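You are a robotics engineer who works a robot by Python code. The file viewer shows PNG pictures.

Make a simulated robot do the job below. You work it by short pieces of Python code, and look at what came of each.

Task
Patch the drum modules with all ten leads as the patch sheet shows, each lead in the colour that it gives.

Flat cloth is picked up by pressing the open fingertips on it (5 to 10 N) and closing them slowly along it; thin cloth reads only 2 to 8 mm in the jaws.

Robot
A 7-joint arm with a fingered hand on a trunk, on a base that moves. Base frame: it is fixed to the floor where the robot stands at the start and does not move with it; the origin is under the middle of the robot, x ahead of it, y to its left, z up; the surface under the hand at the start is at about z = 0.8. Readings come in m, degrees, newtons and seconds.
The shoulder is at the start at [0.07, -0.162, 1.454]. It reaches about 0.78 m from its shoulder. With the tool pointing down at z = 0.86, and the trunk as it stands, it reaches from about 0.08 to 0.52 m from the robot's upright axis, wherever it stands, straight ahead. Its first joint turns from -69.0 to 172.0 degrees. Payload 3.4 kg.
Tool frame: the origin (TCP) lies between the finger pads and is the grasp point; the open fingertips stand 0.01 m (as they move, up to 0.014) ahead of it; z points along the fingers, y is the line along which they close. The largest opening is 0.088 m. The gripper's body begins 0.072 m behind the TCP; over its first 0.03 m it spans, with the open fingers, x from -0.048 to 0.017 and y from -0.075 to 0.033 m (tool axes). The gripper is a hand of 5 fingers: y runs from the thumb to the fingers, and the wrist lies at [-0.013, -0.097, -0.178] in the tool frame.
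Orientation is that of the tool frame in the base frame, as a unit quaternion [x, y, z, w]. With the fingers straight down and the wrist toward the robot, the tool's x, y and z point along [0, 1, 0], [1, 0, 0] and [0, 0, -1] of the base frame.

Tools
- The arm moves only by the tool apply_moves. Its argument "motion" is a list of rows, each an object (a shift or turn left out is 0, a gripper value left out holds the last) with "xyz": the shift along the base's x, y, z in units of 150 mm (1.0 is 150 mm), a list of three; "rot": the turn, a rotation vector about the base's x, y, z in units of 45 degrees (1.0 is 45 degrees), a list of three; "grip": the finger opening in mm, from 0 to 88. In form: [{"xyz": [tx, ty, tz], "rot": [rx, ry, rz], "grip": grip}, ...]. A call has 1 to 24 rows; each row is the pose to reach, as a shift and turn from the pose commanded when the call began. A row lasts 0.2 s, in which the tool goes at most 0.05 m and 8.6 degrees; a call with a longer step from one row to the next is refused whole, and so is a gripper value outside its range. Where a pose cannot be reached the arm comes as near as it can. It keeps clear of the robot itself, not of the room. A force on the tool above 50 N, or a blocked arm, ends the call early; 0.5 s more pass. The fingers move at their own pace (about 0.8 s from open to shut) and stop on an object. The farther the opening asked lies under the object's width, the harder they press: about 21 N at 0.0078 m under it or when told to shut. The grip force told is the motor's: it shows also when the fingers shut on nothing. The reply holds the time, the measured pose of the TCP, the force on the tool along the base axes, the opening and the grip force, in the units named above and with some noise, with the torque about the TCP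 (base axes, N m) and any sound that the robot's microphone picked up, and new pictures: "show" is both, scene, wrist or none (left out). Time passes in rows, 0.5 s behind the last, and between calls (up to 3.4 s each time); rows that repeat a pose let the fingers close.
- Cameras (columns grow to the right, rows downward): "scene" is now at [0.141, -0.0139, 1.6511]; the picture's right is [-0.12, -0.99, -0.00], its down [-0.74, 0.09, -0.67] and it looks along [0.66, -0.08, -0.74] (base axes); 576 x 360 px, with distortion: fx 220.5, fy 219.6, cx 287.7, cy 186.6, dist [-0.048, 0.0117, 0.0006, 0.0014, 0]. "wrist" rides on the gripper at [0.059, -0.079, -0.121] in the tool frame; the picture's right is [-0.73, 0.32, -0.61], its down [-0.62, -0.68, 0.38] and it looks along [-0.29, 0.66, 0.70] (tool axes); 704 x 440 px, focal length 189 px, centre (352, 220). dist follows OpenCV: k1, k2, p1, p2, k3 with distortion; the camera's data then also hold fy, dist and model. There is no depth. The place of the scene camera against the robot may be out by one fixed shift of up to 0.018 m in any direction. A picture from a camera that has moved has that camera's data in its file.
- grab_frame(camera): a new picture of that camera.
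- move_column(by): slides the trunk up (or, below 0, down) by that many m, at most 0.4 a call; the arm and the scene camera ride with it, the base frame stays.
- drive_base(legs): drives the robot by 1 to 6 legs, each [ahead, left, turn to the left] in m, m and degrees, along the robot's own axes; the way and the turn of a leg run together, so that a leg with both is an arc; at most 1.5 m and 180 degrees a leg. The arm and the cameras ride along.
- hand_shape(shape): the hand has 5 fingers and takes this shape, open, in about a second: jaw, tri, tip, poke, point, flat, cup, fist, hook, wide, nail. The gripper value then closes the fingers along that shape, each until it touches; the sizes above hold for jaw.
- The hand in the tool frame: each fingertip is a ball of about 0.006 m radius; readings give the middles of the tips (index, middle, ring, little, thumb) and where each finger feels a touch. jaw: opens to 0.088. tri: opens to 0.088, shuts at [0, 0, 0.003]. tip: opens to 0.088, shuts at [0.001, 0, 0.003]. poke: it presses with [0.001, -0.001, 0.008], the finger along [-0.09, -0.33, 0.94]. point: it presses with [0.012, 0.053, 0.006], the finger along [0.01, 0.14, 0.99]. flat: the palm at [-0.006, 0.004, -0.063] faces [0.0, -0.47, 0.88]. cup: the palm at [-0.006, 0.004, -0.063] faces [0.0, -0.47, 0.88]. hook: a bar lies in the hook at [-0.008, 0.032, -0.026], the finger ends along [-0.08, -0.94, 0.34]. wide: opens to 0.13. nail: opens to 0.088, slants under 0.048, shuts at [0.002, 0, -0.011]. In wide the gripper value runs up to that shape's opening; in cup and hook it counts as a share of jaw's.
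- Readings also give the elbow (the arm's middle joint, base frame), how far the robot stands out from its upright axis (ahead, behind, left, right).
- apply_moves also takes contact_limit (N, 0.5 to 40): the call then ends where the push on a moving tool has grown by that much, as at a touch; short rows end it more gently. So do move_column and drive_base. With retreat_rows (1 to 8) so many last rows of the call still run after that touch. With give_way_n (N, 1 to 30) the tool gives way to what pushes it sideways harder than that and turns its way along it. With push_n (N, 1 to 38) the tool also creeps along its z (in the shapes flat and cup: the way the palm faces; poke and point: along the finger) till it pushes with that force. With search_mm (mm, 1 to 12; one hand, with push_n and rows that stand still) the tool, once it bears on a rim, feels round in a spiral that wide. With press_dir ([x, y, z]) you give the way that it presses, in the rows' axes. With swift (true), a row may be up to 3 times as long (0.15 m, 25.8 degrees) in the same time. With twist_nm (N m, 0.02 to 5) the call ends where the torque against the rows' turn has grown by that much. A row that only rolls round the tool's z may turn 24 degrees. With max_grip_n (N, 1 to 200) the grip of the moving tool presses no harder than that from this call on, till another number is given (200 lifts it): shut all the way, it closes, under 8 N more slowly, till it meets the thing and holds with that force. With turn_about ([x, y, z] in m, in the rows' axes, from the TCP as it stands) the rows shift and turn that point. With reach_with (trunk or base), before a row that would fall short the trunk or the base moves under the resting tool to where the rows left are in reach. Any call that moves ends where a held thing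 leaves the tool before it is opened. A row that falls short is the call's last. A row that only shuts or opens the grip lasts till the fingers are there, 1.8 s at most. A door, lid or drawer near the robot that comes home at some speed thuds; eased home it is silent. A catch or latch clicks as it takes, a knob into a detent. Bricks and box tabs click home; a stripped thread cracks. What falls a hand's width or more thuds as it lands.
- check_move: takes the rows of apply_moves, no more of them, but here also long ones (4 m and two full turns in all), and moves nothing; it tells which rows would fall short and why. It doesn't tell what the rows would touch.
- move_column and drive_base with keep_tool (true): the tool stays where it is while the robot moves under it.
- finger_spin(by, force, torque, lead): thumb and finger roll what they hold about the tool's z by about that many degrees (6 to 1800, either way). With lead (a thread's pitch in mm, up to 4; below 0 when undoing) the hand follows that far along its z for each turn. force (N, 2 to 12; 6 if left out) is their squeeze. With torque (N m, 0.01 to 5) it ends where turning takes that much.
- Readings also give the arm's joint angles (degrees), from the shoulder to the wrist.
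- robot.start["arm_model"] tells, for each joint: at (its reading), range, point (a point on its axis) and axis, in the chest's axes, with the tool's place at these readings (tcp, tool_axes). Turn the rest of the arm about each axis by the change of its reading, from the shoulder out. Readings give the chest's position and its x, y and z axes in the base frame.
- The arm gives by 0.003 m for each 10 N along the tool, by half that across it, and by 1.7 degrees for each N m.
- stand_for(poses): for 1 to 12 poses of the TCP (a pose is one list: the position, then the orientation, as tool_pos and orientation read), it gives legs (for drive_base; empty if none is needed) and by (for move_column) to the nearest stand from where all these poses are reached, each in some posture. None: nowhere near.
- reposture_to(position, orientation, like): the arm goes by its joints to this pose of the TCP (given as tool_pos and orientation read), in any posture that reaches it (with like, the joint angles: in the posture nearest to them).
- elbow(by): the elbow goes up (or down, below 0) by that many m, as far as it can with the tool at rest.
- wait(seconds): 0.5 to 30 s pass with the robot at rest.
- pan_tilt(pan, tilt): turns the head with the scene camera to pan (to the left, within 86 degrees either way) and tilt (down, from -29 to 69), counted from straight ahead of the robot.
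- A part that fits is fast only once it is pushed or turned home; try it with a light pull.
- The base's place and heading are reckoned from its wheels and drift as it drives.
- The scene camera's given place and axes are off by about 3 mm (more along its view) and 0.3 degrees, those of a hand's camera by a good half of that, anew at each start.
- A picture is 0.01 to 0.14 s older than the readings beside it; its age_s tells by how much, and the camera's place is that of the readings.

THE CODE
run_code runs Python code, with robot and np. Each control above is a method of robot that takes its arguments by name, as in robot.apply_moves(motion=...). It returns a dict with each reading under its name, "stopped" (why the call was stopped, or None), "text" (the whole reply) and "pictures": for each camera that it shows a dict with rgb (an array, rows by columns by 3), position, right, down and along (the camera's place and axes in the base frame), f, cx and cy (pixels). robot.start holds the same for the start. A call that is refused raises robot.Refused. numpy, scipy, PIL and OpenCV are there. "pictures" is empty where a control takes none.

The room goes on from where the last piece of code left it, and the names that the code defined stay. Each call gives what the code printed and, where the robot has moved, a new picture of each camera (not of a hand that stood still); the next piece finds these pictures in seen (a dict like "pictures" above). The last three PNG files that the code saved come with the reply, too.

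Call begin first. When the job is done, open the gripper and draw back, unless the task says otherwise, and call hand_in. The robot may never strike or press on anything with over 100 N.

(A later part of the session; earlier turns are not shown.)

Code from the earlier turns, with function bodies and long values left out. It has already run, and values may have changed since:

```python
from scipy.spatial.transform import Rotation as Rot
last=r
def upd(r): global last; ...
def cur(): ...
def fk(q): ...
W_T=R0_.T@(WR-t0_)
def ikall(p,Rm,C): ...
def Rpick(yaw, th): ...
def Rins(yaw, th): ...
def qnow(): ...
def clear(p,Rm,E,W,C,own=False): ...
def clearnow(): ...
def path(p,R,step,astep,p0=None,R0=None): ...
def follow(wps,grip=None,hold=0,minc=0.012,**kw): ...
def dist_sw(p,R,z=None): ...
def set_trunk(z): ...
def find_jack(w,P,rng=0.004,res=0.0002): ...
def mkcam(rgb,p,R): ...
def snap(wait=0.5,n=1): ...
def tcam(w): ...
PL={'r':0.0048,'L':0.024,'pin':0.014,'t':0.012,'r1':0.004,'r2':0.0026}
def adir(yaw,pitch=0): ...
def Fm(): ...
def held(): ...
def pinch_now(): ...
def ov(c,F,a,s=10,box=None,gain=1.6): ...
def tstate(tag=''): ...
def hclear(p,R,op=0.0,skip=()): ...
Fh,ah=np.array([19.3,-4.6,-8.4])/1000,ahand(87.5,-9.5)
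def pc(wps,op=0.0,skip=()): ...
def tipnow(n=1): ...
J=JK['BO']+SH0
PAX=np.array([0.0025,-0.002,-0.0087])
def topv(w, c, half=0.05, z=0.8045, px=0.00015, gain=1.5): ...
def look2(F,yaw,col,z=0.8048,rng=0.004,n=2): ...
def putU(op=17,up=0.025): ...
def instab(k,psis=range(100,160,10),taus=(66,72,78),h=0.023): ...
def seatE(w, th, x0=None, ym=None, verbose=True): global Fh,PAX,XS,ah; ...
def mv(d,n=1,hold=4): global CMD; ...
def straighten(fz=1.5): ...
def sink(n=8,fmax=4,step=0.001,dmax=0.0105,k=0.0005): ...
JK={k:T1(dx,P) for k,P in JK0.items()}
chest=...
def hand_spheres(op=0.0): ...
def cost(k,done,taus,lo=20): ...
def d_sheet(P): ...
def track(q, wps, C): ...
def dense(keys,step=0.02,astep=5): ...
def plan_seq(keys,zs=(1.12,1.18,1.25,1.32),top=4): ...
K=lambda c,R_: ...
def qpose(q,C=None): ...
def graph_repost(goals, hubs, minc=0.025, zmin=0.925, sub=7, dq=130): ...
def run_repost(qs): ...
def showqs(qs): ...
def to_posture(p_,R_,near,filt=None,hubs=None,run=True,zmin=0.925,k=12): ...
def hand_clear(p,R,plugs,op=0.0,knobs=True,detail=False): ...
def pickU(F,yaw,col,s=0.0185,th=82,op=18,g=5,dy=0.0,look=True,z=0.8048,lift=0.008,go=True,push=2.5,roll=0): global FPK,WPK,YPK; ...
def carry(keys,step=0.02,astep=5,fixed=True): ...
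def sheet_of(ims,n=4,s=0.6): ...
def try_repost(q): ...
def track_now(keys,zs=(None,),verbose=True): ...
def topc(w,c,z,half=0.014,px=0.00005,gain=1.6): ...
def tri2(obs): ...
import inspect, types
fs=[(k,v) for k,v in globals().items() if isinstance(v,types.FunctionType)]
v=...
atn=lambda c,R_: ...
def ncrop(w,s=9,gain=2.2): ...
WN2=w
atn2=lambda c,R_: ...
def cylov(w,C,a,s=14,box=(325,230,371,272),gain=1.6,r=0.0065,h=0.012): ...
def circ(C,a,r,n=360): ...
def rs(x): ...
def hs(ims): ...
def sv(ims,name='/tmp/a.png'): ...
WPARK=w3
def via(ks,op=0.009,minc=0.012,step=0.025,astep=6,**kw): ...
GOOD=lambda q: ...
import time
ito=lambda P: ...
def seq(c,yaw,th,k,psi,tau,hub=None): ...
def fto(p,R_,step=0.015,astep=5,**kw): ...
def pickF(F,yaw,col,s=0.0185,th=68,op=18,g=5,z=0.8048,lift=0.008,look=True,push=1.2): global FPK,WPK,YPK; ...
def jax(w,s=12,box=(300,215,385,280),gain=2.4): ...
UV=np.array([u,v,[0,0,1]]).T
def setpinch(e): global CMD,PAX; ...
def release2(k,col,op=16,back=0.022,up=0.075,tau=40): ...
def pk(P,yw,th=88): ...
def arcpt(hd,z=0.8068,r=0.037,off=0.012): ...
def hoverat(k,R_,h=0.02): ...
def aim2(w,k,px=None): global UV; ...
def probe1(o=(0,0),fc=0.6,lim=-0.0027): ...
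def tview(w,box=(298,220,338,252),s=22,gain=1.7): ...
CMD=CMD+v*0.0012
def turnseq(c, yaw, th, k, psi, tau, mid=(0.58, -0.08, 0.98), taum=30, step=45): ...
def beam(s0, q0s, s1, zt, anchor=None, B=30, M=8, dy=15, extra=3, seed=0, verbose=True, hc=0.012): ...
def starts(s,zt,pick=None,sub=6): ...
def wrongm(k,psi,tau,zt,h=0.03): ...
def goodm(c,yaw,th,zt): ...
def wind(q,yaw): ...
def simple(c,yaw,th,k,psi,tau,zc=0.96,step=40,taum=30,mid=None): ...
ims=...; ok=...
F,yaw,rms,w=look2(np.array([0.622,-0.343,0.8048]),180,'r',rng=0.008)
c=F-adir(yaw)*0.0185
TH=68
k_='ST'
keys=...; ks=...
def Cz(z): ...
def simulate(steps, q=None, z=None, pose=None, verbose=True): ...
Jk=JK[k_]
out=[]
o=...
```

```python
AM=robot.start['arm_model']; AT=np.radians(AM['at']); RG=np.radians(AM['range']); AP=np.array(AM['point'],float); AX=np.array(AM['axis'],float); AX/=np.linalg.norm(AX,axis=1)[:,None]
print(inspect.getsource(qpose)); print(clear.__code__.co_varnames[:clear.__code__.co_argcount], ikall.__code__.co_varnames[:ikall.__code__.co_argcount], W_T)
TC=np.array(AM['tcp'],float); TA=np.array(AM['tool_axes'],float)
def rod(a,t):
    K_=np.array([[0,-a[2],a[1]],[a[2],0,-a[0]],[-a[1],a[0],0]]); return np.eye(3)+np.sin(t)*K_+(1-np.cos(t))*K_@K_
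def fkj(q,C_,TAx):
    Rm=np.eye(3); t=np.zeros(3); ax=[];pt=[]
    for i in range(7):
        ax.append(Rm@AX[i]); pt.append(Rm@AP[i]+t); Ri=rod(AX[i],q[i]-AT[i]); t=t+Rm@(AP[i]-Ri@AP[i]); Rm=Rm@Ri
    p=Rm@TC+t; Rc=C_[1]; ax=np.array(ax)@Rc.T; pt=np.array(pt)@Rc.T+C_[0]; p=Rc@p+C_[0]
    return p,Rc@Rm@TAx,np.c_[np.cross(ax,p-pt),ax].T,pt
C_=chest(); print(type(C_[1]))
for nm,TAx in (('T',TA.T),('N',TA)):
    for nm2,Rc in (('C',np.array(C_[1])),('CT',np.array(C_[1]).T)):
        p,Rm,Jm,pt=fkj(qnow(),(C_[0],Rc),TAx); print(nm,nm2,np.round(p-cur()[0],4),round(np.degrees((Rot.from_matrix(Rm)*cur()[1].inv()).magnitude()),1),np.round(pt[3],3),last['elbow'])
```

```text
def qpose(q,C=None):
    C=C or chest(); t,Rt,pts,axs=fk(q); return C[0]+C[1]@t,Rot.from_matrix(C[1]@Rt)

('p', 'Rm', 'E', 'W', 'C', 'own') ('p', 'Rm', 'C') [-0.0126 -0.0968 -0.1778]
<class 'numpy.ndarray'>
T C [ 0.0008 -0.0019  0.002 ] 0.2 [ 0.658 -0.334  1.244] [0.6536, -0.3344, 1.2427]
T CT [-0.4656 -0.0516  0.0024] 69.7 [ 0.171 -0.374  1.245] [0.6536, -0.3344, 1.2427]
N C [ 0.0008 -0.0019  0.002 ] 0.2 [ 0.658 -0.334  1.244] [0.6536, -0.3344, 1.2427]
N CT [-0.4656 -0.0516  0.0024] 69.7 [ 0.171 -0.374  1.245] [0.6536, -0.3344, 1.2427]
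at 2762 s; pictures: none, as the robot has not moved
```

```python
WTS=np.array([1,1,1,0.15,0.15,0.15])
def dls(q,p,Rm,C_,it=4):
    for _ in range(it):
        p0,R0,Jm,pt=fkj(q,C_,TA.T); dR=Rm@R0.T; w_=0.5*np.array([dR[2,1]-dR[1,2],dR[0,2]-dR[2,0],dR[1,0]-dR[0,1]]); e=np.r_[p-p0,w_]*WTS; Jw=Jm*WTS[:,None]
        lo=q-RG[:,0]; hi=RG[:,1]-q; b=np.radians(20); g=(np.maximum(b-lo,0)-np.maximum(b-hi,0))*0.12
        Ji=Jw.T@np.linalg.inv(Jw@Jw.T+np.eye(6)*0.004**2); dq=Ji@e+(np.eye(7)-Ji@Jw)@g; m=np.abs(dq).max()
        q=np.clip(q+dq*min(1,np.radians(7)/max(m,1e-9)),RG[:,0],RG[:,1])
    p0,R0,Jm,pt=fkj(q,C_,TA.T); err=np.linalg.norm(p-p0)+0.1*np.arccos(np.clip((np.trace(Rm@R0.T)-1)/2,-1,1)); return q,err,pt
_track_old=track
def track(q,wps,C_):
    mm=[];cc=[]
    for p,R_ in wps:
        p=np.array(p,float); Rm=R_.as_matrix(); q2,err,pt=dls(q,p,Rm,C_)
        if err>0.002: q2,err,pt=dls(q2,p,Rm,C_,it=6)
        if err>0.003: return -50,-1,q
        q=q2; mm.append(np.degrees(np.minimum(q-RG[:,0],RG[:,1]-q).min())); cc.append(clear(p,Rm,pt[3][None],p+Rm@W_T,C_,own=True)[0])
    return min(mm),min(cc),q
t=time.time(); out=[]
for ym_ in (-0.15,-0.08,-0.02):
  for z in (1.1,1.2,1.3,1.4):
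    for yh in (200,220):
      st_=[(c+[0,0,0.02],Rpick(yaw,TH)),(c,Rpick(yaw,TH)),(c+[0,0,0.08],Rpick(yaw,80)),((0.62,ym_,0.93),Rpick(yh,88)),z,((0.56,(ym_+Jk[1])/2,0.96),Rpick(yh+5,115)),(Jk+[0.01,0,0.09],Rins(25,45)),(Jk+[0,0,0.022],Rins(25,58))]
      M,CL,q=simulate(st_,verbose=False); out.append((round(M),round(CL,3),ym_,z,yh,np.round(np.degrees(q))))
for o in sorted(out,key=lambda t:-min(t[0],t[1]*600))[:8]: print(o)
print(time.time()-t)
```

```text
(3, np.float64(0.028), -0.02, 1.1, 200, array([-46., 135., -21., 124.,  34., -75., 102.]))
(-50, -1, -0.15, 1.1, 200, array([-10., 147., -77., 122., 117.,  24.,  19.]))
(-50, -1, -0.15, 1.1, 220, array([ -5., 147., -75., 122., 108.,  25.,   3.]))
(-50, -1, -0.15, 1.2, 200, array([-38., 141., -58., 125., 159.,  43., -16.]))
(-50, -1, -0.15, 1.2, 220, array([-34., 136., -54., 125., 161.,  47., -37.]))
(-50, -1, -0.15, 1.3, 200, array([-22., 111., -60., 112., 161.,  40., -37.]))
(-50, -1, -0.15, 1.3, 220, array([-19., 109., -56., 114., 162.,  44., -63.]))
(-50, -1, -0.15, 1.4, 200, array([  2.,  89., -76.,  95., 163.,  38., -52.]))
5.043864488601685
at 2762 s; pictures: none, as the robot has not moved
```

```python
t=time.time()
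for psi in (22,):
    ks=simple(c,yaw,TH,k_,psi,58,mid=(0.61,-0.26,0.95)); keys=[K(*x) for x in ks]; res=plan_seq(keys,zs=(1.2,1.28,1.36,1.44),top=10)
print(time.time()-t)
```

```text
z 1.44 margin 9 clear 0.011 [-45.  28.  -3.  55.  41.  26.  48.] -> [  7.  19.   8.  38. -67. -48.  52.]
  z 1.28 margin 2 clear -0.010 [ 115.  106.  139.  103.  -67.  -65. -162.] -> [  54.  -11.  114.   94.   32.  -17. -157.]
  z 1.44 margin 3 clear -0.018 [-42.  16.  23.  55. -18.  23.  83.] -> [  9.  30. -30.  38. -37. -59.  63.]
  z 1.28 margin -50 clear -1.000 [141. 102. 106. 103. 117.  73.  22.] -> [133.  55. 131. 127. 163.  56.  -8.]
  z 1.36 margin -50 clear -1.000 [159. 115.  91.  83. 119.  68.  27.] -> [151.  81. 125. 116. 164.  54. -30.]
  z 1.36 margin -50 clear -1.000 [ 151.  115.  102.   83.  -64.  -65. -155.] -> [ 150.   93.  104.  112.  -47.  -66. -172.]
  z 1.36 margin -50 clear -1.000 [-29.  65. -78.  83. 116.  65.  25.] -> [-26.  99. -57. 116. 164.  54. -30.]
  z 1.36 margin -50 clear -1.000 [ -29.   65.  -78.   83.  -64.  -65. -155.] -> [ -29.   87.  -77.  112.  -47.  -66. -172.]
  z 1.44 margin -50 clear -1.000 [160. 131.  96.  55. 112.  58.  36.] -> [160.  98. 123. 100. 163.  50. -40.]
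  z 1.44 margin -50 clear -1.000 [146. 135. 129.  55.  92.  46.  33.] -> [154.  99. 130. 100. 163.  50. -41.]
1.2975239753723145
at 2762 s; pictures: none, as the robot has not moved
```

```python
SC=np.array([0.02,0.02,0.02,6,6,0.025])
def SP(s): return K(s[:3],Rpick(s[3],s[4]))
def snow(yref):
    p,R_=cur(); yv=R_.apply([0,1,0]); yw=np.degrees(np.arctan2(yv[1],yv[0]))+90; yw+=360*np.round((yref-yw)/360); z=R_.apply([0,0,1]); th=np.degrees(np.arctan2(-z[2],z@adir(yw)))%360
    return np.r_[pinch_now(),yw,th,chest()[0][2]]
def edge(s,q,t,anchor=None,hc=0.015,jm=4,ac=0.014,op=0.003):
    # a segment is either a trunk move or a hand move; returns the last good state
    n=max(1,int(np.ceil(np.abs((t-s)/SC).max()))); M=99; good=(s,q,M); C0=chest()
    for i in range(1,n+1):
        x=s+(t-s)*i/n; k=SP(x); Cc=(np.r_[C0[0][:2],x[5]],C0[1])
        if anchor is not None and np.linalg.norm(x[:3]-anchor[:3])>anchor[3]: return False,good
        if dist_sw(*k,x[5])>0.558 or (t[5]==s[5] and hclear(*k,op)[0]<hc): return False,good
        m,cl,q=track(q,[k],Cc)
        if m<jm or cl<ac: return False,good
        M=min(M,m); good=(x,q,M)
    return True,good
def rrt(s0,q0,g,final,anchor=None,box=((0.5,0.66),(-0.33,0.06),(0.925,0.99)),T=25,seed=0,want=6,yr=None,op=0.003,verbose=True):
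    rg=np.random.default_rng(seed); g=np.array(g,float); N=[(np.array(s0,float),q0,-1,0.,99.)]; sol=[]; t0=time.time(); yr=yr or (min(s0[3],g[3])-25,max(s0[3],g[3])+45)
    def tryg(i):
        s,q,_,c_,M=N[i]; t=np.r_[g[:5],s[5]]; ok,(x,q2,m)=edge(s,q,t,anchor,op=op)
        if not ok: return
        pth=[t]; m=min(m,M)
        for f in final:
            ok,(x,q2,m2)=edge(x,q2,np.r_[f,s[5]],None,hc=-1,jm=5,ac=0.008); m=min(m,m2)
            if not ok: return
        j=i
        while j>0: pth.insert(0,N[j][0]); j=N[j][2]
        sol.append((c_+np.abs((t-s)/SC).max()+4*len(pth)-2.5*min(m,14),m,pth,q2))
    tryg(0)
    while time.time()-t0<T and len(sol)<want:
        i=int(rg.integers(len(N))) if rg.random()<0.7 else 0; s,q,_,c_,M=N[i]; d=0; j=i
        while j>0: d+=1; j=N[j][2]
        if d>3: continue
        if rg.random()<0.3: t=np.r_[s[:5],rg.uniform(1.04,1.44)]
        else: t=np.array([rg.uniform(*box[0]),rg.uniform(*box[1]),rg.uniform(*box[2]),rg.uniform(*yr),rg.uniform(70,150),s[5]])
        ok,(x,q2,m)=edge(s,q,t,anchor,op=op); L=np.abs((x-s)/SC).max()
        if L<2 or (x[2]<box[2][0]-0.005 and x[5]==s[5]): continue
        N.append((x,q2,i,c_+L,min(M,m))); tryg(len(N)-1)
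    sol.sort(key=lambda a:a[0])
    if verbose:
        print('  nodes',len(N),'solutions',len(sol),'%.0fs'%(time.time()-t0))
        if sol: print('  margin %.0f end'%sol[0][1],np.round(np.degrees(sol[0][3]))); [print('    ',np.round(x,2).tolist()) for x in sol[0][2]]
    return sol[0][2] if sol else None
def jgoal(k,psi,tau): return np.r_[JK[k]+[0,0,0.095],psi+180,90+tau-12],[np.r_[JK[k]+[0,0,0.055],psi+180,90+tau],np.r_[JK[k]+[0,0,0.02],psi+180,90+tau]]
print((Rpick(22+180,90+58)*Rins(22,58).inv()).magnitude())
M,CL,q1=simulate([(c+[0,0,0.02],Rpick(yaw,TH)),(c,Rpick(yaw,TH)),(c+[-0.005,0,0.11],Rpick(yaw,80))])
s1=np.r_[c+[-0.005,0,0.11],yaw,80,1.40]; ANC=np.array([0.613,-0.055,0.805,0.34]); g,fin=jgoal('ST',22,58)
pth=rrt(s1,q1,g,fin,ANC)
```

```text
0.0
   steps 3/3 margin 10 clear 0.028 [-21.  77. -88. 105. 133.  71.   6.]
  nodes 149 solutions 6 17s
  margin 11 end [ -1.  30. -11.  58. -40. -63.  47.]
     [0.52, -0.05, 0.98, 232.61, 81.58, 1.4]
     [0.5, -0.11, 0.94, 202.0, 136.0, 1.4]
at 2762 s; pictures: none, as the robot has not moved
```

```python
def seg(t,sc=None):
    s=snow(t[3] if 'YREF' not in globals() else YREF)
    if abs(t[5]-s[5])>0.015 and np.abs((t[:5]-s[:5])/SC[:5]).max()<1: set_trunk(t[5])
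    else:
        n=max(1,int(np.ceil(np.abs((t[:5]-s[:5])/(SC[:5]*[1,1,1,0.75,0.75] if sc is None else sc)).max()))); follow([SP(s+(t-s)*i/n) for i in range(1,n+1)])
    globals()['YREF']=t[3]
def runp(pth,hold=True):
    for t in pth:
        seg(t); print('  ',np.round(t,2).tolist(),'w %.1f f %.1f'%(last['grip_width']*1000,last['grasp_force']),np.round(last['joint angles']).astype(int).tolist(),'%.3f'%clearnow())
        if hold:
            w=snap(n=1); ims.append(ov(tcam(w),Fh,ah,s=10,box=(305,220,369,274)))
            if not held(): print('LOST'); return False
    return True
ok=pickF(F,yaw,'r',th=TH,s=0.0175); print(ok,last['joint angles'])
if ok:
    XS=(20,-9.5,-5); w=snap(n=3); sv([seatE(w,TH),IML])
else: sv([IML])
```

```text
Traceback (most recent call last):
  File "code400", line 14, in <module>
    ok=pickF(F,yaw,'r',th=TH,s=0.0175); print(ok,last['joint angles'])
  File "code341", line 8, in pickF
    fto(pl,R_,grip=op); F2,y2,rms,w=look2(F,yaw,col,z=z)
                                    ~~~~~^^^^^^^^^^^^^^^
  File "code212", line 7, in look2
    w=snap(n=n); m=fmask(w); F2,y2,pit,rms=fit_lying(w,F,yaw,col,z=z,masks=[m],rng=rng)
IndexError: only integers, slices (`:`), ellipsis (`...`), numpy.newaxis (`None`) and integer or boolean arrays are valid indices
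at 2764 s; pictures: scene, wrist
```

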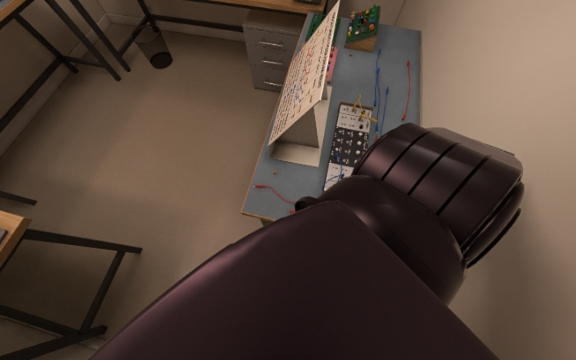

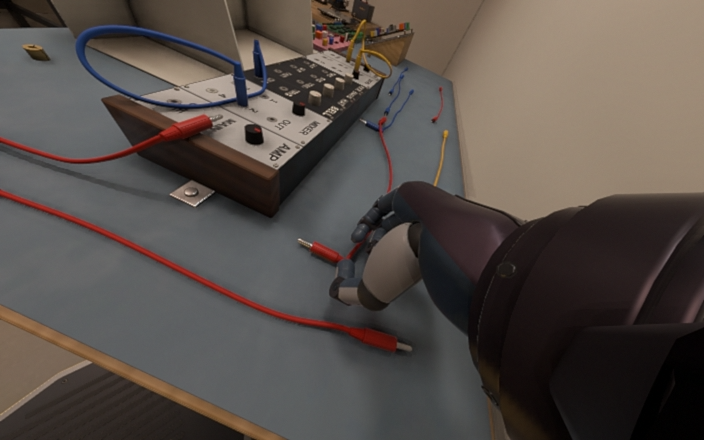

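```python
new=['AM','AT','RG','AP','AX','TC','TA','rod','fkj','WTS','dls','SC','SP','snow','edge','rrt','jgoal','seg','runp','Cz','simulate','M','CL','ANC','UV','PN','PN2','CN','hs','sv','via','fto','beam','starts','wind','simple','seq','circ','rs','U','pk','arc','pre','rest','root','app','jax','tview','ito','IT','GOOD','HUBS','atn','atn2','ncrop','cylov','PARK','T0','P0','MTn','arcpt','hoverat','aim2','probe1','setpinch','hd','rows','keys','ks','C','C_','Jk','g','fin','out','res']
def names(co):
    s=set(co.co_names)
    for c_ in co.co_consts:
        if isinstance(c_,types.CodeType): s|=names(c_)
    return s
old=dict(fs)
for k,f in old.items():
    hit=[n for n in new if n in names(f.__code__)]
    if hit: print(k,hit)
print([k for k in old if k in new])
```

```text
fk ['AT', 'AX', 'rod']
decomp ['rod']
ikall ['rod']
mkcam ['TC']
fclear ['CL']
claw ['CL']
plan_claw ['CL']
need ['CL']
cto ['CL']
claw2 ['CL']
['rod']
at 2764 s; pictures: none, as the robot has not moved
```

```python
import dis,io
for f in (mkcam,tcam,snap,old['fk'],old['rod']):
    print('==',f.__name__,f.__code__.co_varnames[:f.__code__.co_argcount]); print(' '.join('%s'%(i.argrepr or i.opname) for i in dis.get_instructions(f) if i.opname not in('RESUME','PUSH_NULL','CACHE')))
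print({k:(np.shape(v) if k=='rgb' else v) for k,v in WPARK.items()})
```

```text
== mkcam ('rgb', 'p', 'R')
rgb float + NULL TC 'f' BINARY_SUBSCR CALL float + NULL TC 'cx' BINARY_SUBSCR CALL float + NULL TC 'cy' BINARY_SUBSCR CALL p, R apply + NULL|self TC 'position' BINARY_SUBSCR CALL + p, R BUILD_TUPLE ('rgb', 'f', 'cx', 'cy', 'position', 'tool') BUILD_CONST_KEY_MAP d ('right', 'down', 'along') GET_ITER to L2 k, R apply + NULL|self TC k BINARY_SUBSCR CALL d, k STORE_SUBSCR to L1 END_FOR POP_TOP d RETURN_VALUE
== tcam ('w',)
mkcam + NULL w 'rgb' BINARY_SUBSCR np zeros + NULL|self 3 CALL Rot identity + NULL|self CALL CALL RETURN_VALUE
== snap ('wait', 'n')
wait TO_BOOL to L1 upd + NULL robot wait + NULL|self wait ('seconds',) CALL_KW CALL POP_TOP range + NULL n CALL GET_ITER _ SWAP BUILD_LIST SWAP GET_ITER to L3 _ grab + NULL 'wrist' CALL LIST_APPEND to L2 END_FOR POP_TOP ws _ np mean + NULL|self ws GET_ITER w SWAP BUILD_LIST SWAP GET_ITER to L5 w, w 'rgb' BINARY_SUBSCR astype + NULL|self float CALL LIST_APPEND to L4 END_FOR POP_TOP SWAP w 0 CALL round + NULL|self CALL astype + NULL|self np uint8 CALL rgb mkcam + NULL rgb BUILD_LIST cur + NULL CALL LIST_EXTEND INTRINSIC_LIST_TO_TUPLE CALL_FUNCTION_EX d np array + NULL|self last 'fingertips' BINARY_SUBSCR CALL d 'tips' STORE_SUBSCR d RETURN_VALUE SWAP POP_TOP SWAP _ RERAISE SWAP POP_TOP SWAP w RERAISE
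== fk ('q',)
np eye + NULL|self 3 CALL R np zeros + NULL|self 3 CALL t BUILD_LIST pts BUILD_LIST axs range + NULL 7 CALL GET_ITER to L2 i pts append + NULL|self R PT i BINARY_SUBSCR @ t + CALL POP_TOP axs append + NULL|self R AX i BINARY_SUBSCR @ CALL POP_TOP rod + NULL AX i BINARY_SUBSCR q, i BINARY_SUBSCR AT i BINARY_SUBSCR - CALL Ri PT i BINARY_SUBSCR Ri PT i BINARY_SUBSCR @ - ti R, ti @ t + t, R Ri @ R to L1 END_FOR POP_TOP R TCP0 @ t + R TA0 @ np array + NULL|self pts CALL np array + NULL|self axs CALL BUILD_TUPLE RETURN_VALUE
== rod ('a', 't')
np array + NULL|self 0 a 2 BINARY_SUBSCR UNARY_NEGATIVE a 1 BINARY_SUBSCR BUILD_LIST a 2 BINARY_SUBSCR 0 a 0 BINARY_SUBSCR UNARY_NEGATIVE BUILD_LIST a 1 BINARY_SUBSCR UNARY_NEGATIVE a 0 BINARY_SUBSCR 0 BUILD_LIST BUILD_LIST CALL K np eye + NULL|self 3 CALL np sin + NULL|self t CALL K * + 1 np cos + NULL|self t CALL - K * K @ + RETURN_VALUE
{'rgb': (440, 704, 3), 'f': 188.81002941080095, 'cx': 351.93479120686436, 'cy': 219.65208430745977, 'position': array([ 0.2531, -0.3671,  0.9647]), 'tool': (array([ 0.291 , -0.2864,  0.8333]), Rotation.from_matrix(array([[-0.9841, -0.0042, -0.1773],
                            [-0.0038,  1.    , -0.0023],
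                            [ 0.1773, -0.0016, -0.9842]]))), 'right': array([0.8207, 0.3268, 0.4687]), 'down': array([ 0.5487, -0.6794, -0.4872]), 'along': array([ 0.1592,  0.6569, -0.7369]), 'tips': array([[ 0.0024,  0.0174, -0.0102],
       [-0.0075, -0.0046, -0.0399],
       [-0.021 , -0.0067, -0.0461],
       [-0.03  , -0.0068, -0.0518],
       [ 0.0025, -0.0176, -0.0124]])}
at 2764 s; pictures: none, as the robot has not moved
```

```python
p_,R_=WPARK['tool']; TC={'f':WPARK['f'],'cx':WPARK['cx'],'cy':WPARK['cy'],'position':R_.inv().apply(WPARK['position']-p_)}
for kk in ('right','down','along'): TC[kk]=R_.inv().apply(WPARK[kk])
print(TC); print(np.abs(mkcam(WN2['rgb'],*WN2['tool'])['position']-WN2['position']).max())
def fkj(q,C_,TAx=None):
    t,Rt,pts,axs=fk(q); Rc=C_[1]; ax=axs@Rc.T; pt=pts@Rc.T+C_[0]; p=Rc@t+C_[0]
    return p,Rc@Rt,np.c_[np.cross(ax,p-pt),ax].T,pt
p,R_=qpose(qnow()); print(p-cur()[0],np.degrees((R_*cur()[1].inv()).magnitude()),fkj(qnow(),chest())[3][3],last['elbow'])
ok=pickF(F,yaw,'r',th=TH,s=0.0175); print(ok,last['joint angles'])
if ok:
    XS=(20,-9.5,-5); w=snap(n=3); sv([seatE(w,TH),IML])
else: sv([IML])
```

```text
{'f': 188.81002941080095, 'cx': 351.93479120686436, 'cy': 219.65208430745977, 'position': array([ 0.0609, -0.0808, -0.1224]), 'right': array([-0.7259,  0.3226, -0.6075]), 'down': array([-0.6238, -0.6809,  0.3838]), 'along': array([-0.2898,  0.6575,  0.6955])}
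1.1102230246251565e-16
[ 0.0006 -0.0022  0.0007] 0.08359928382107708 [ 0.6695 -0.367   1.2211] [0.6666, -0.3648, 1.2208]
  plug [ 0.6234 -0.3441  0.8048] yaw 179.5 rms 0.20 | edge [-0.  -0.7] 1.7
  down -0.8  shut -1.2 w 5.5 f 4.7 Fz 0.3 sep 16.4 I[  2.5   5.5 -11.6] T[  2.5 -10.9 -11.5] t0[-0.3 -2.1  1.2] t4[-0.5  4.1  0.3]
  lift w 5.4 f 5.5 Fz 0.0 sep 16.4 I[  2.5   5.5 -11.6] T[  2.5 -10.9 -11.5] t0[-0.1 -2.7  1.3] t4[-0.6  3.8  0.4]
True [-18.5, 55.3, -90.3, 67.6, 118.8, 64.9, 31.7]
  seat front [20.4 -4.7 -2.8] z -10.0 phi -6.0 ym -2.7 tip [33.3 -6.2  2.4] n 49 rms 0.84
at 2773 s; pictures: scene, wrist, a.png
```

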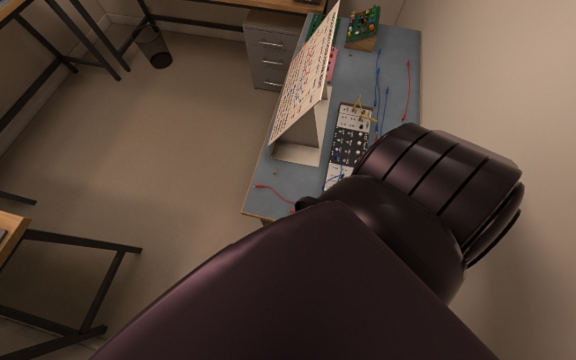

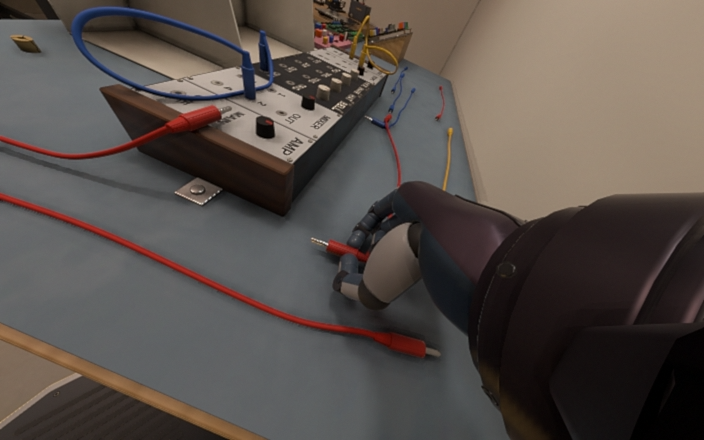

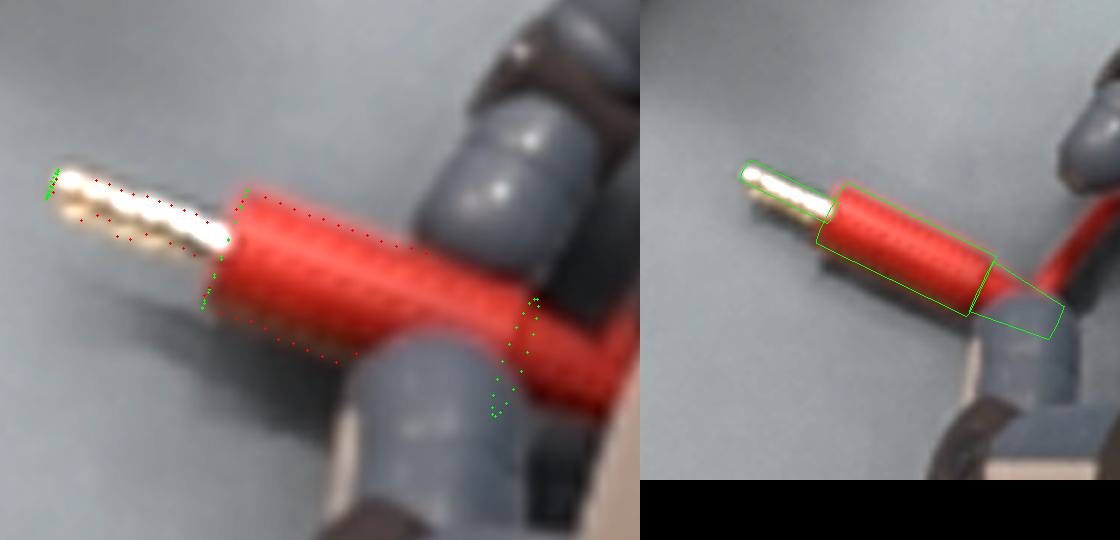

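```python
YREF=YPK; ims=[]; s=snow(YREF); runp([np.r_[s[:3]+[-0.005,0.01,0.11],s[3],80,s[5]]])
pth=rrt(snow(YREF),qnow(),g,fin,ANC,T=30)
if pth is not None:
    ok=runp(pth)
sheet_of(ims)
```

```text
[0.64, -0.34, 0.92, 179.35, 80.0, 1.4] w 4.7 f 4.7 [-20, 79, -89, 107, 133, 71, 7] 0.064
  nodes 273 solutions 5 30s
  margin 10 end [ -1.  31. -12.  59. -40. -64.  47.]
     [0.53, -0.05, 0.98, 232.44, 81.59, 1.4]
     [0.5, -0.11, 0.94, 202.0, 136.0, 1.4]
   [0.53, -0.05, 0.98, 232.44, 81.59, 1.4] w 4.0 f 5.5 [16, 80, -72, 52, 6, 34, 89] 0.107
   [0.5, -0.11, 0.94, 202.0, 136.0, 1.4] w 3.8 f 5.3 [-15, 36, 4, 89, -22, -68, 33] 0.039
at 2784 s; pictures: scene, wrist, o.png
```

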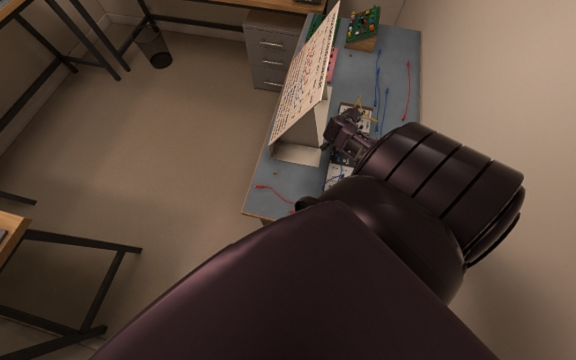

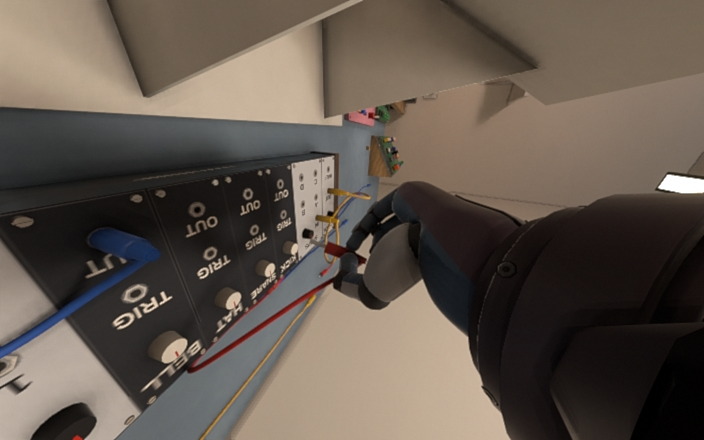

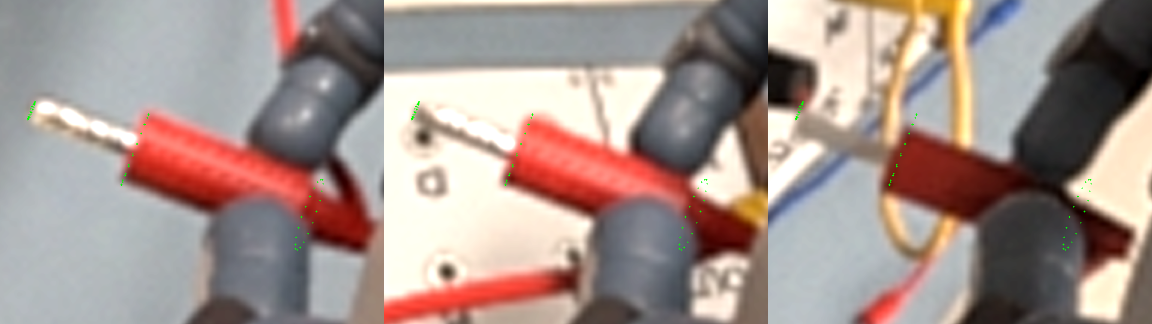

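```python
tstate(); PSI_,TAU=22,58; R=Rins(PSI_,TAU); track_now([SP(np.r_[f,0]) for f in fin])
w=hoverat(k_,R,0.016); tstate(); im=seatE(w,TH); print(last['joint angles'],clearnow(),tipnow()-JK[k_]); aim2(w,k_); sv([im,tview(w,box=(280,215,340,260),s=12)])
```

```text
w 3.8 f 4.7 Fz 0.0 sep 16.6 I[  3.8   5.6 -10.3] T[  2.5 -10.9 -11.5] t0[-4.1 -3.3  3. ] t4[-2.8  3.8  4.3]
  z None n 6/6 margin 13@0 clear 0.033@3 [ -2.  28.  -5.  59. -44. -61.  44.]
 w 3.8 f 5.1 Fz 0.2 sep 16.6 I[  3.8   5.6 -10.3] T[  2.5 -10.9 -11.5] t0[-4.4 -2.6  2.7] t4[-2.6  3.9  3.8]
  seat front [20.3 -5.   0.3] z -6.9 phi -7.0 ym -2.6 tip [33.1 -6.7  5.5] n 47 rms 0.72
[-6.2, 30.9, -4.4, 69.2, -39.1, -65.4, 39.8] 0.034705855748373975 [ 0.003  -0.0006  0.0147]
  jack px [292.7 231.1] q 0.76 model [291.7 230.2]
  J shift [ 0.4 -0.4  0.9] tip [ 1.6 -2.6 13.8] axis [-0.21 -0.   -0.98]
at 2786 s; pictures: scene, wrist, a.png
```

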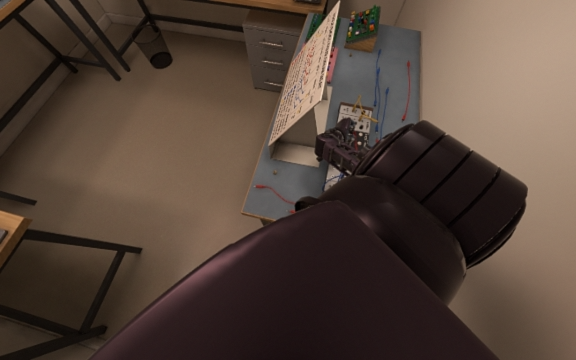

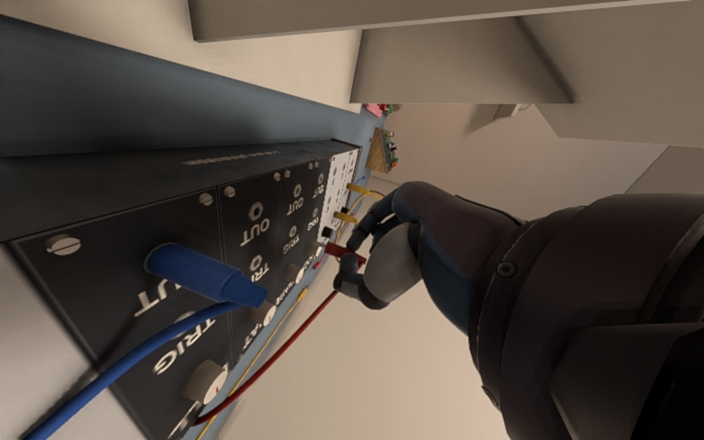

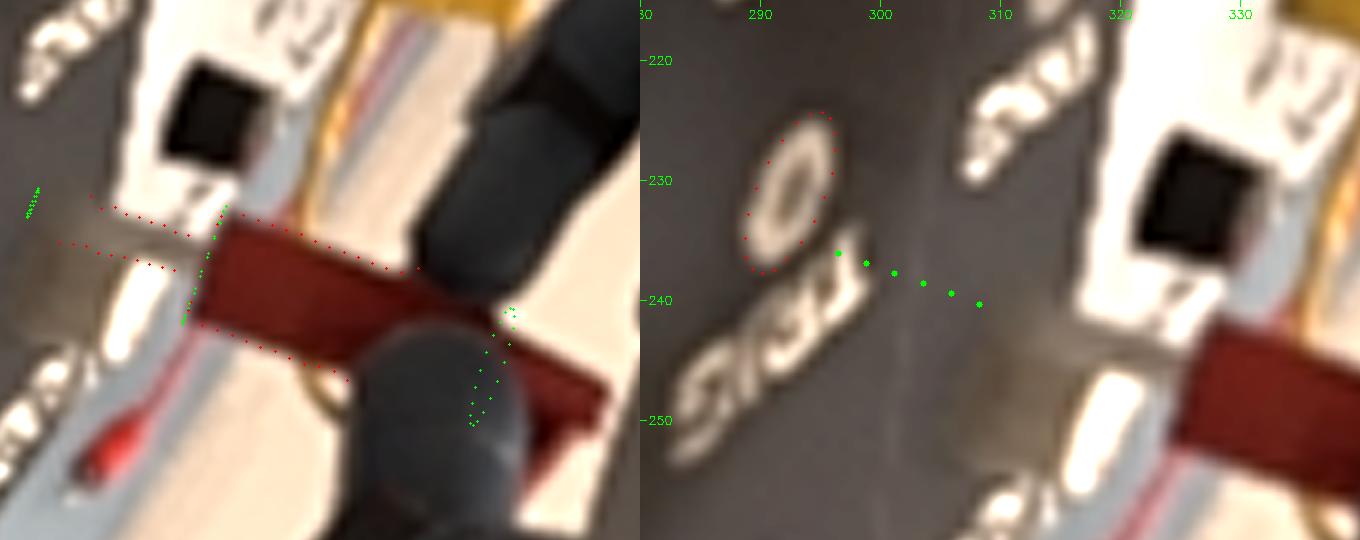

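```python
mv(np.array([0,0,0.005])-CMD,hold=3); w=snap(n=4); im=tview(w,box=(295,222,335,254),s=20,gain=2.2); f=find_jack(w,J); print(f, np.round((tipnow()-J)@UV*1000,1)); sv([im]); tstate()
```

```text
(array([302.0577, 237.0685]), 0.598420045006599, array([ 0.494 , -0.1091,  0.8462])) [-0.3 -1.1  4.4]
 w 3.8 f 5.2 Fz 0.2 sep 16.6 I[  3.8   5.6 -10.3] T[  2.5 -10.9 -11.5] t0[-3.8 -2.6  2.9] t4[-2.7  4.5  5.5]
at 2788 s; pictures: scene, wrist, a.png
```

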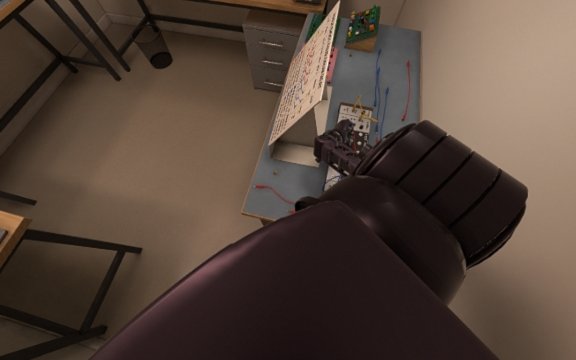

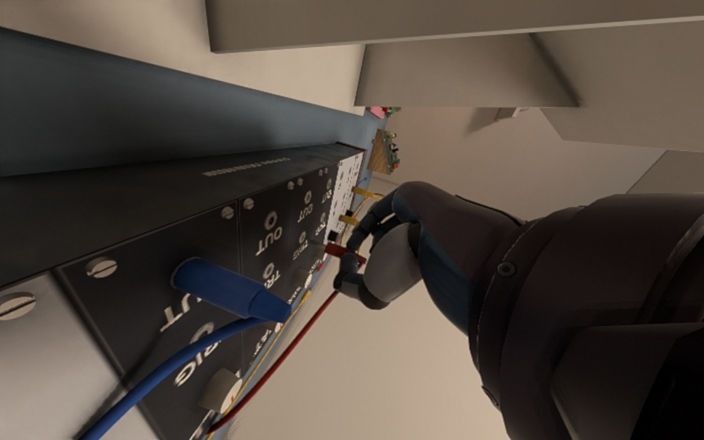

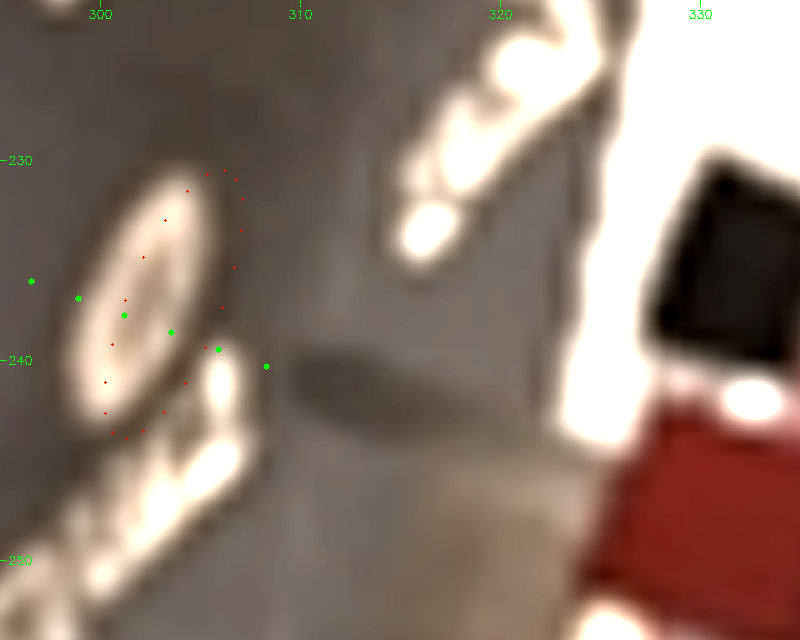

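```python
CMD=CMD-v*0.0008+[0,0,0.001]; z=probe1(fc=0.5,lim=-0.0035); w=snap(n=4); im=tview(w,box=(298,224,338,256),s=20,gain=2.2); sv([im]); tstate()
```

```text
(0, 0) z 1.4 F [0.2 0.1 0.7] w 3.8 read [ 1.1  0.4 -0.5]
 w 3.8 f 4.6 Fz 1.0 sep 16.6 I[  3.8   5.6 -10.3] T[  2.5 -10.9 -11.5] t0[-3.7 -2.4  3.1] t4[-3.   3.6  4. ]
at 2790 s; pictures: scene, wrist, a.png
```

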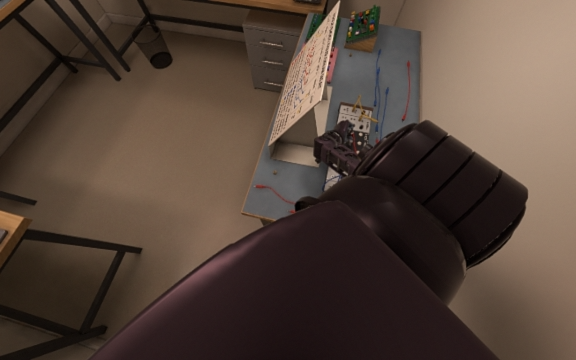

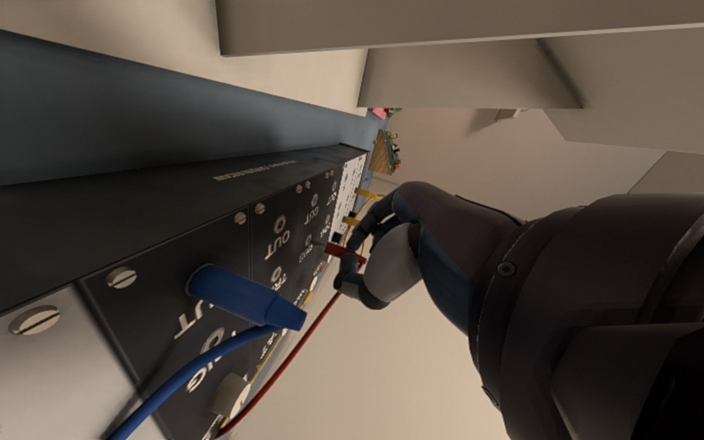

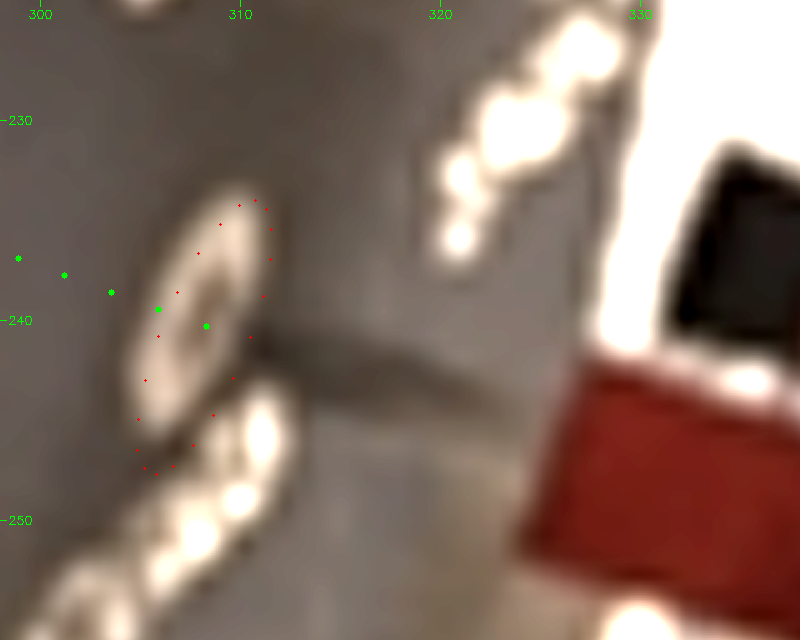

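```python
def seat_shift(dtip,dpin):
    global Fh,ah,PAX,CMD
    c0=TC['position']; T=Fh+ah*PL['pin']; T2=T+(T-c0)/np.linalg.norm(T-c0)*dtip; P2=PAX+(PAX-c0)/np.linalg.norm(PAX-c0)*dpin
    ah=(T2-P2)/np.linalg.norm(T2-P2); Fh=T2-ah*PL['pin']; PAX=P2; d=cur()[1].apply(T2-T); CMD=CMD+d; print('  tip moved',np.round(d@UV*1000,1),'axis',np.round(cur()[1].apply(ah)@UV,2))
mv([0,0,0.003],hold=1); seat_shift(0.0057,0.0025); CMD=CMD-v*0.0008; print(np.round(CMD@UV*1000,1))
z=probe1(fc=0.5,lim=-0.0035); w=snap(n=4); im=tview(w,box=(298,224,338,256),s=20,gain=2.2); sv([im]); tstate()
```

```text
tip moved [ 5.5 -0.1 -1.7] axis [-0.12 -0.01 -0.99]
[ 5.5 -0.9  2.5]
   (0, 0) z -3.1 F [-0.3 -0.2  0.7] w 3.8 read [ 0.6  1.  -4.3]
 w 3.8 f 5.5 Fz 0.8 sep 16.6 I[  3.8   5.6 -10.3] T[  2.5 -10.9 -11.5] t0[-3.6 -2.9  3.3] t4[-2.7  3.5  4.8]
at 2803 s; pictures: scene, wrist, a.png
```

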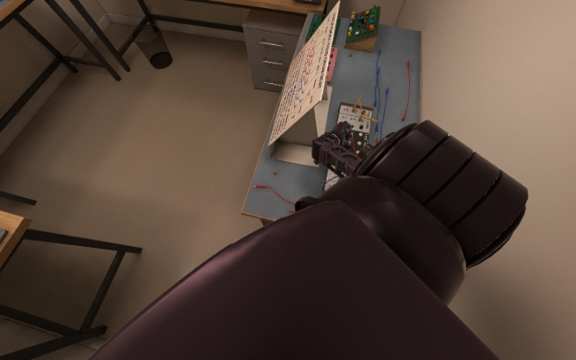

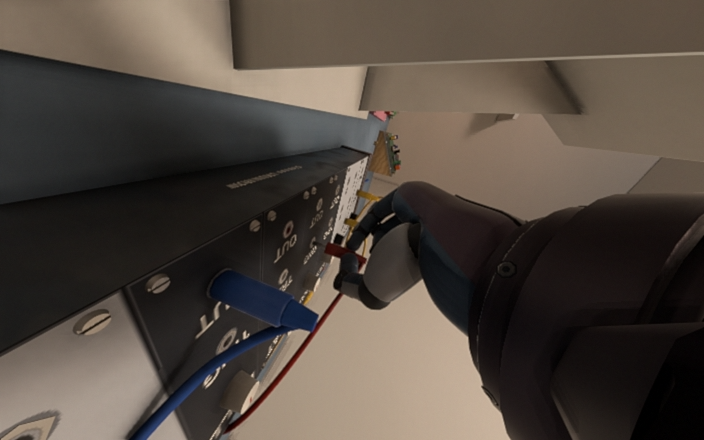

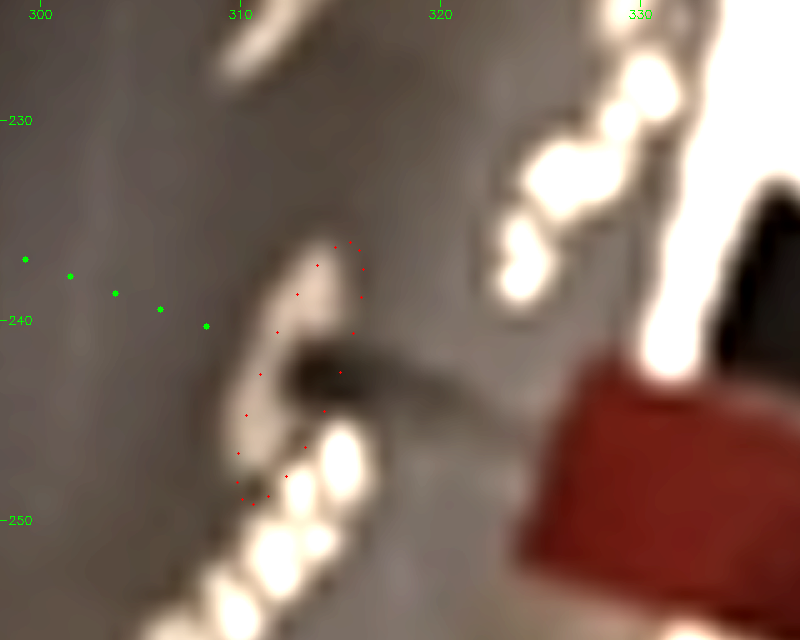

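```python
ok=straighten(fz=1.3); tstate(); w2=snap(n=2)
if ok:
    for i in range(3):
        sink(1,fmax=2.8,dmax=0.02)
        if last['grasp_force']<3.6 or Fm()[2]>2.8: break
w3=snap(n=2); tstate(); sv([jax(x,9,gain=2.2) for x in (w2,w3)])
```

```text
str pinch cmd 2.6 0.3 h 30.7 read 3.1 1.3 29.0 | F 0.2 -0.1 -0.1 w 3.8 g 5 
  str pinch cmd 1.2 0.1 h 30.2 read 1.7 2.1 29.2 | F -0.0 0.3 0.9 w 3.8 g 5 
  str pinch cmd 0.0 0.0 h 30.2 read 0.0 0.0 30.2 | F 0.1 -0.1 0.2 w 1.4 g 4 
 w 1.4 f 4.0 Fz 0.2 sep 16.2 I[  3.3   5.4 -10. ] T[  2.4 -10.8 -10.8] t0[-2.9 -2.9  3.5] t4[-3.6  3.7  5. ]
   pinch cmd 0.0 0.0 h 29.2 read -0.0 -0.2 27.9 | F 0.2 0.0 2.0 w 2.0 g 5 
   pinch cmd 0.0 0.0 h 28.2 read 0.4 1.3 26.4 | F -0.7 0.3 -0.0 w 0.0 g 5 
   pinch cmd -0.2 0.3 h 27.2 read 0.4 1.2 26.6 | F -1.1 0.2 0.1 w 0.0 g 5 
 w 0.0 f 5.1 Fz -0.2 sep 7.8 I[  4.1   0.8 -10.5] T[  2.2  -6.7 -11.7]
at 2811 s; pictures: scene, wrist, a.png
```

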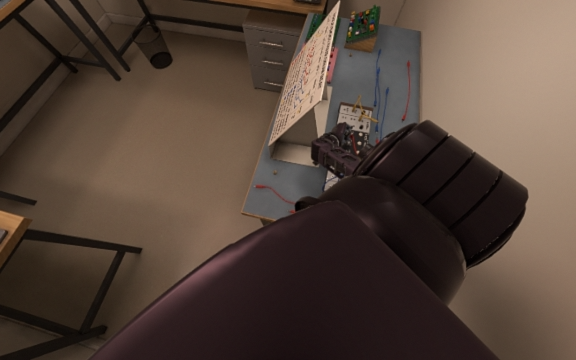

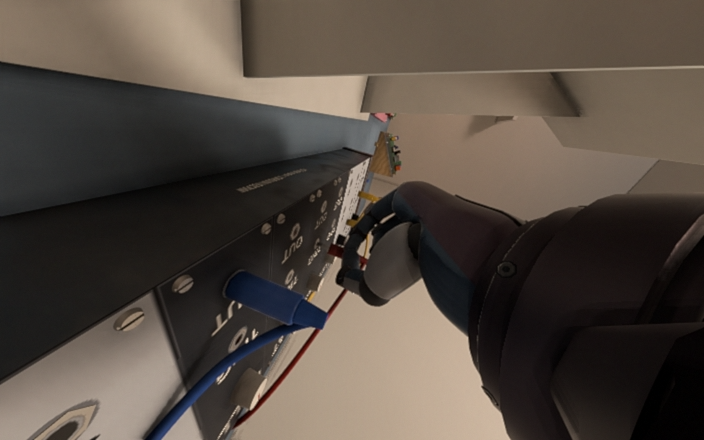

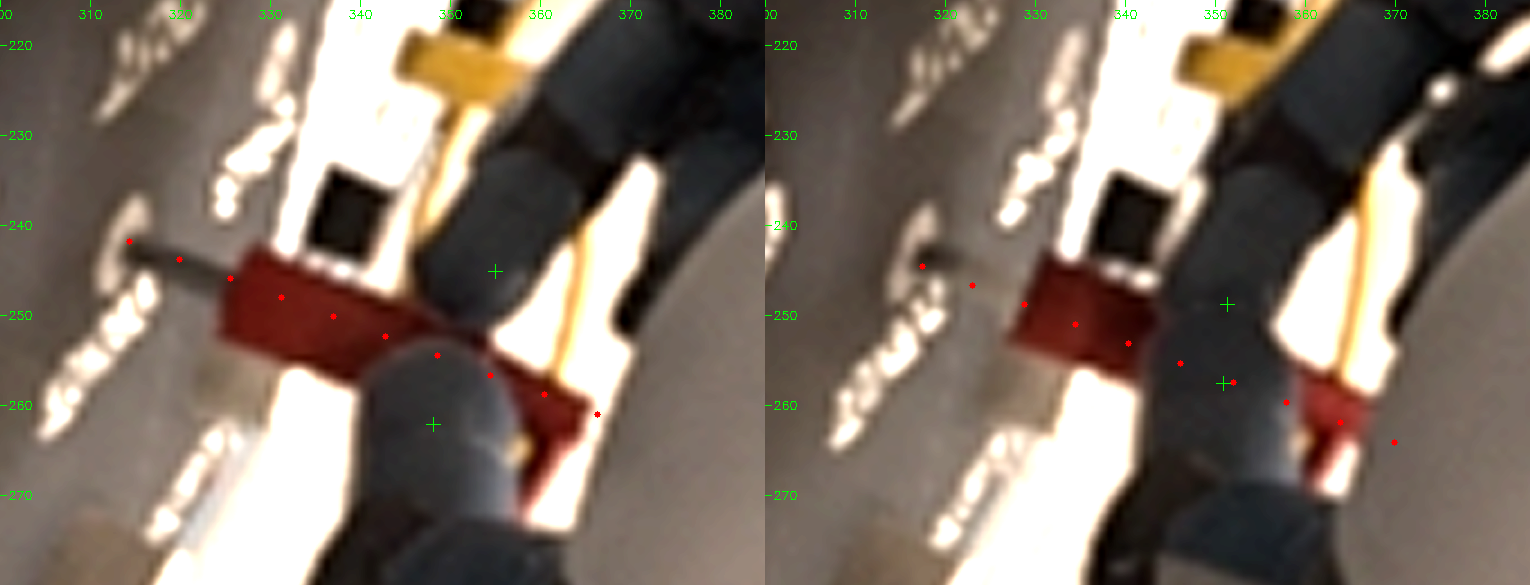

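```python
def tl():
    t=last['text']; L=t[t.find('touch:'):].split('\n')[0] if 'touch:' in t else ''
    import re; P=[np.array(eval(x)) for x in re.findall(r'\[-?\d[^\[\]]*\]',L)]; T=np.array(last['fingertips'])
    return None if len(P)<2 else np.array([P[0]-T[0],P[-1]-T[4]])
def outward(n=3):
    # how far the plug's axis lies outside the line between the tips (m), along the horizontal heading
    o=[]
    for i in range(n):
        if i: upd(robot.wait(seconds=0.5))
        t=tl()
        if t is None: continue
        h=cur()[1].inv().apply(adir(PSI_)); m=t.mean(0)@h; y=(t[1,1]-t[0,1])/2; o.append(0.0098*m/np.hypot(m,y))
    return np.mean(o) if o else None
def advance(fw,up=0.0,op=15,side=0.0):
    global CMD
    d=adir(PSI_)*fw+adir(PSI_+90)*side+np.array([0,0,up]); rows=[{'grip':op},{'grip':op}]+[{'grip':op,'xyz':(d*t/0.15).tolist()} for t in (0.3,0.7,1,1)]
    upd(robot.apply_moves(motion=rows)); CMD=CMD+d
advance(0.0095,up=0.003); w=snap(n=3); tstate(); sv([jax(w,12,gain=2.2)])
```

```text
w 14.6 f 0.0 Fz -0.4 sep 25.9 I[  1.6  12.6 -10.2] T[  1.9 -13.2 -11.9]
at 2813 s; pictures: scene, wrist, a.png
```

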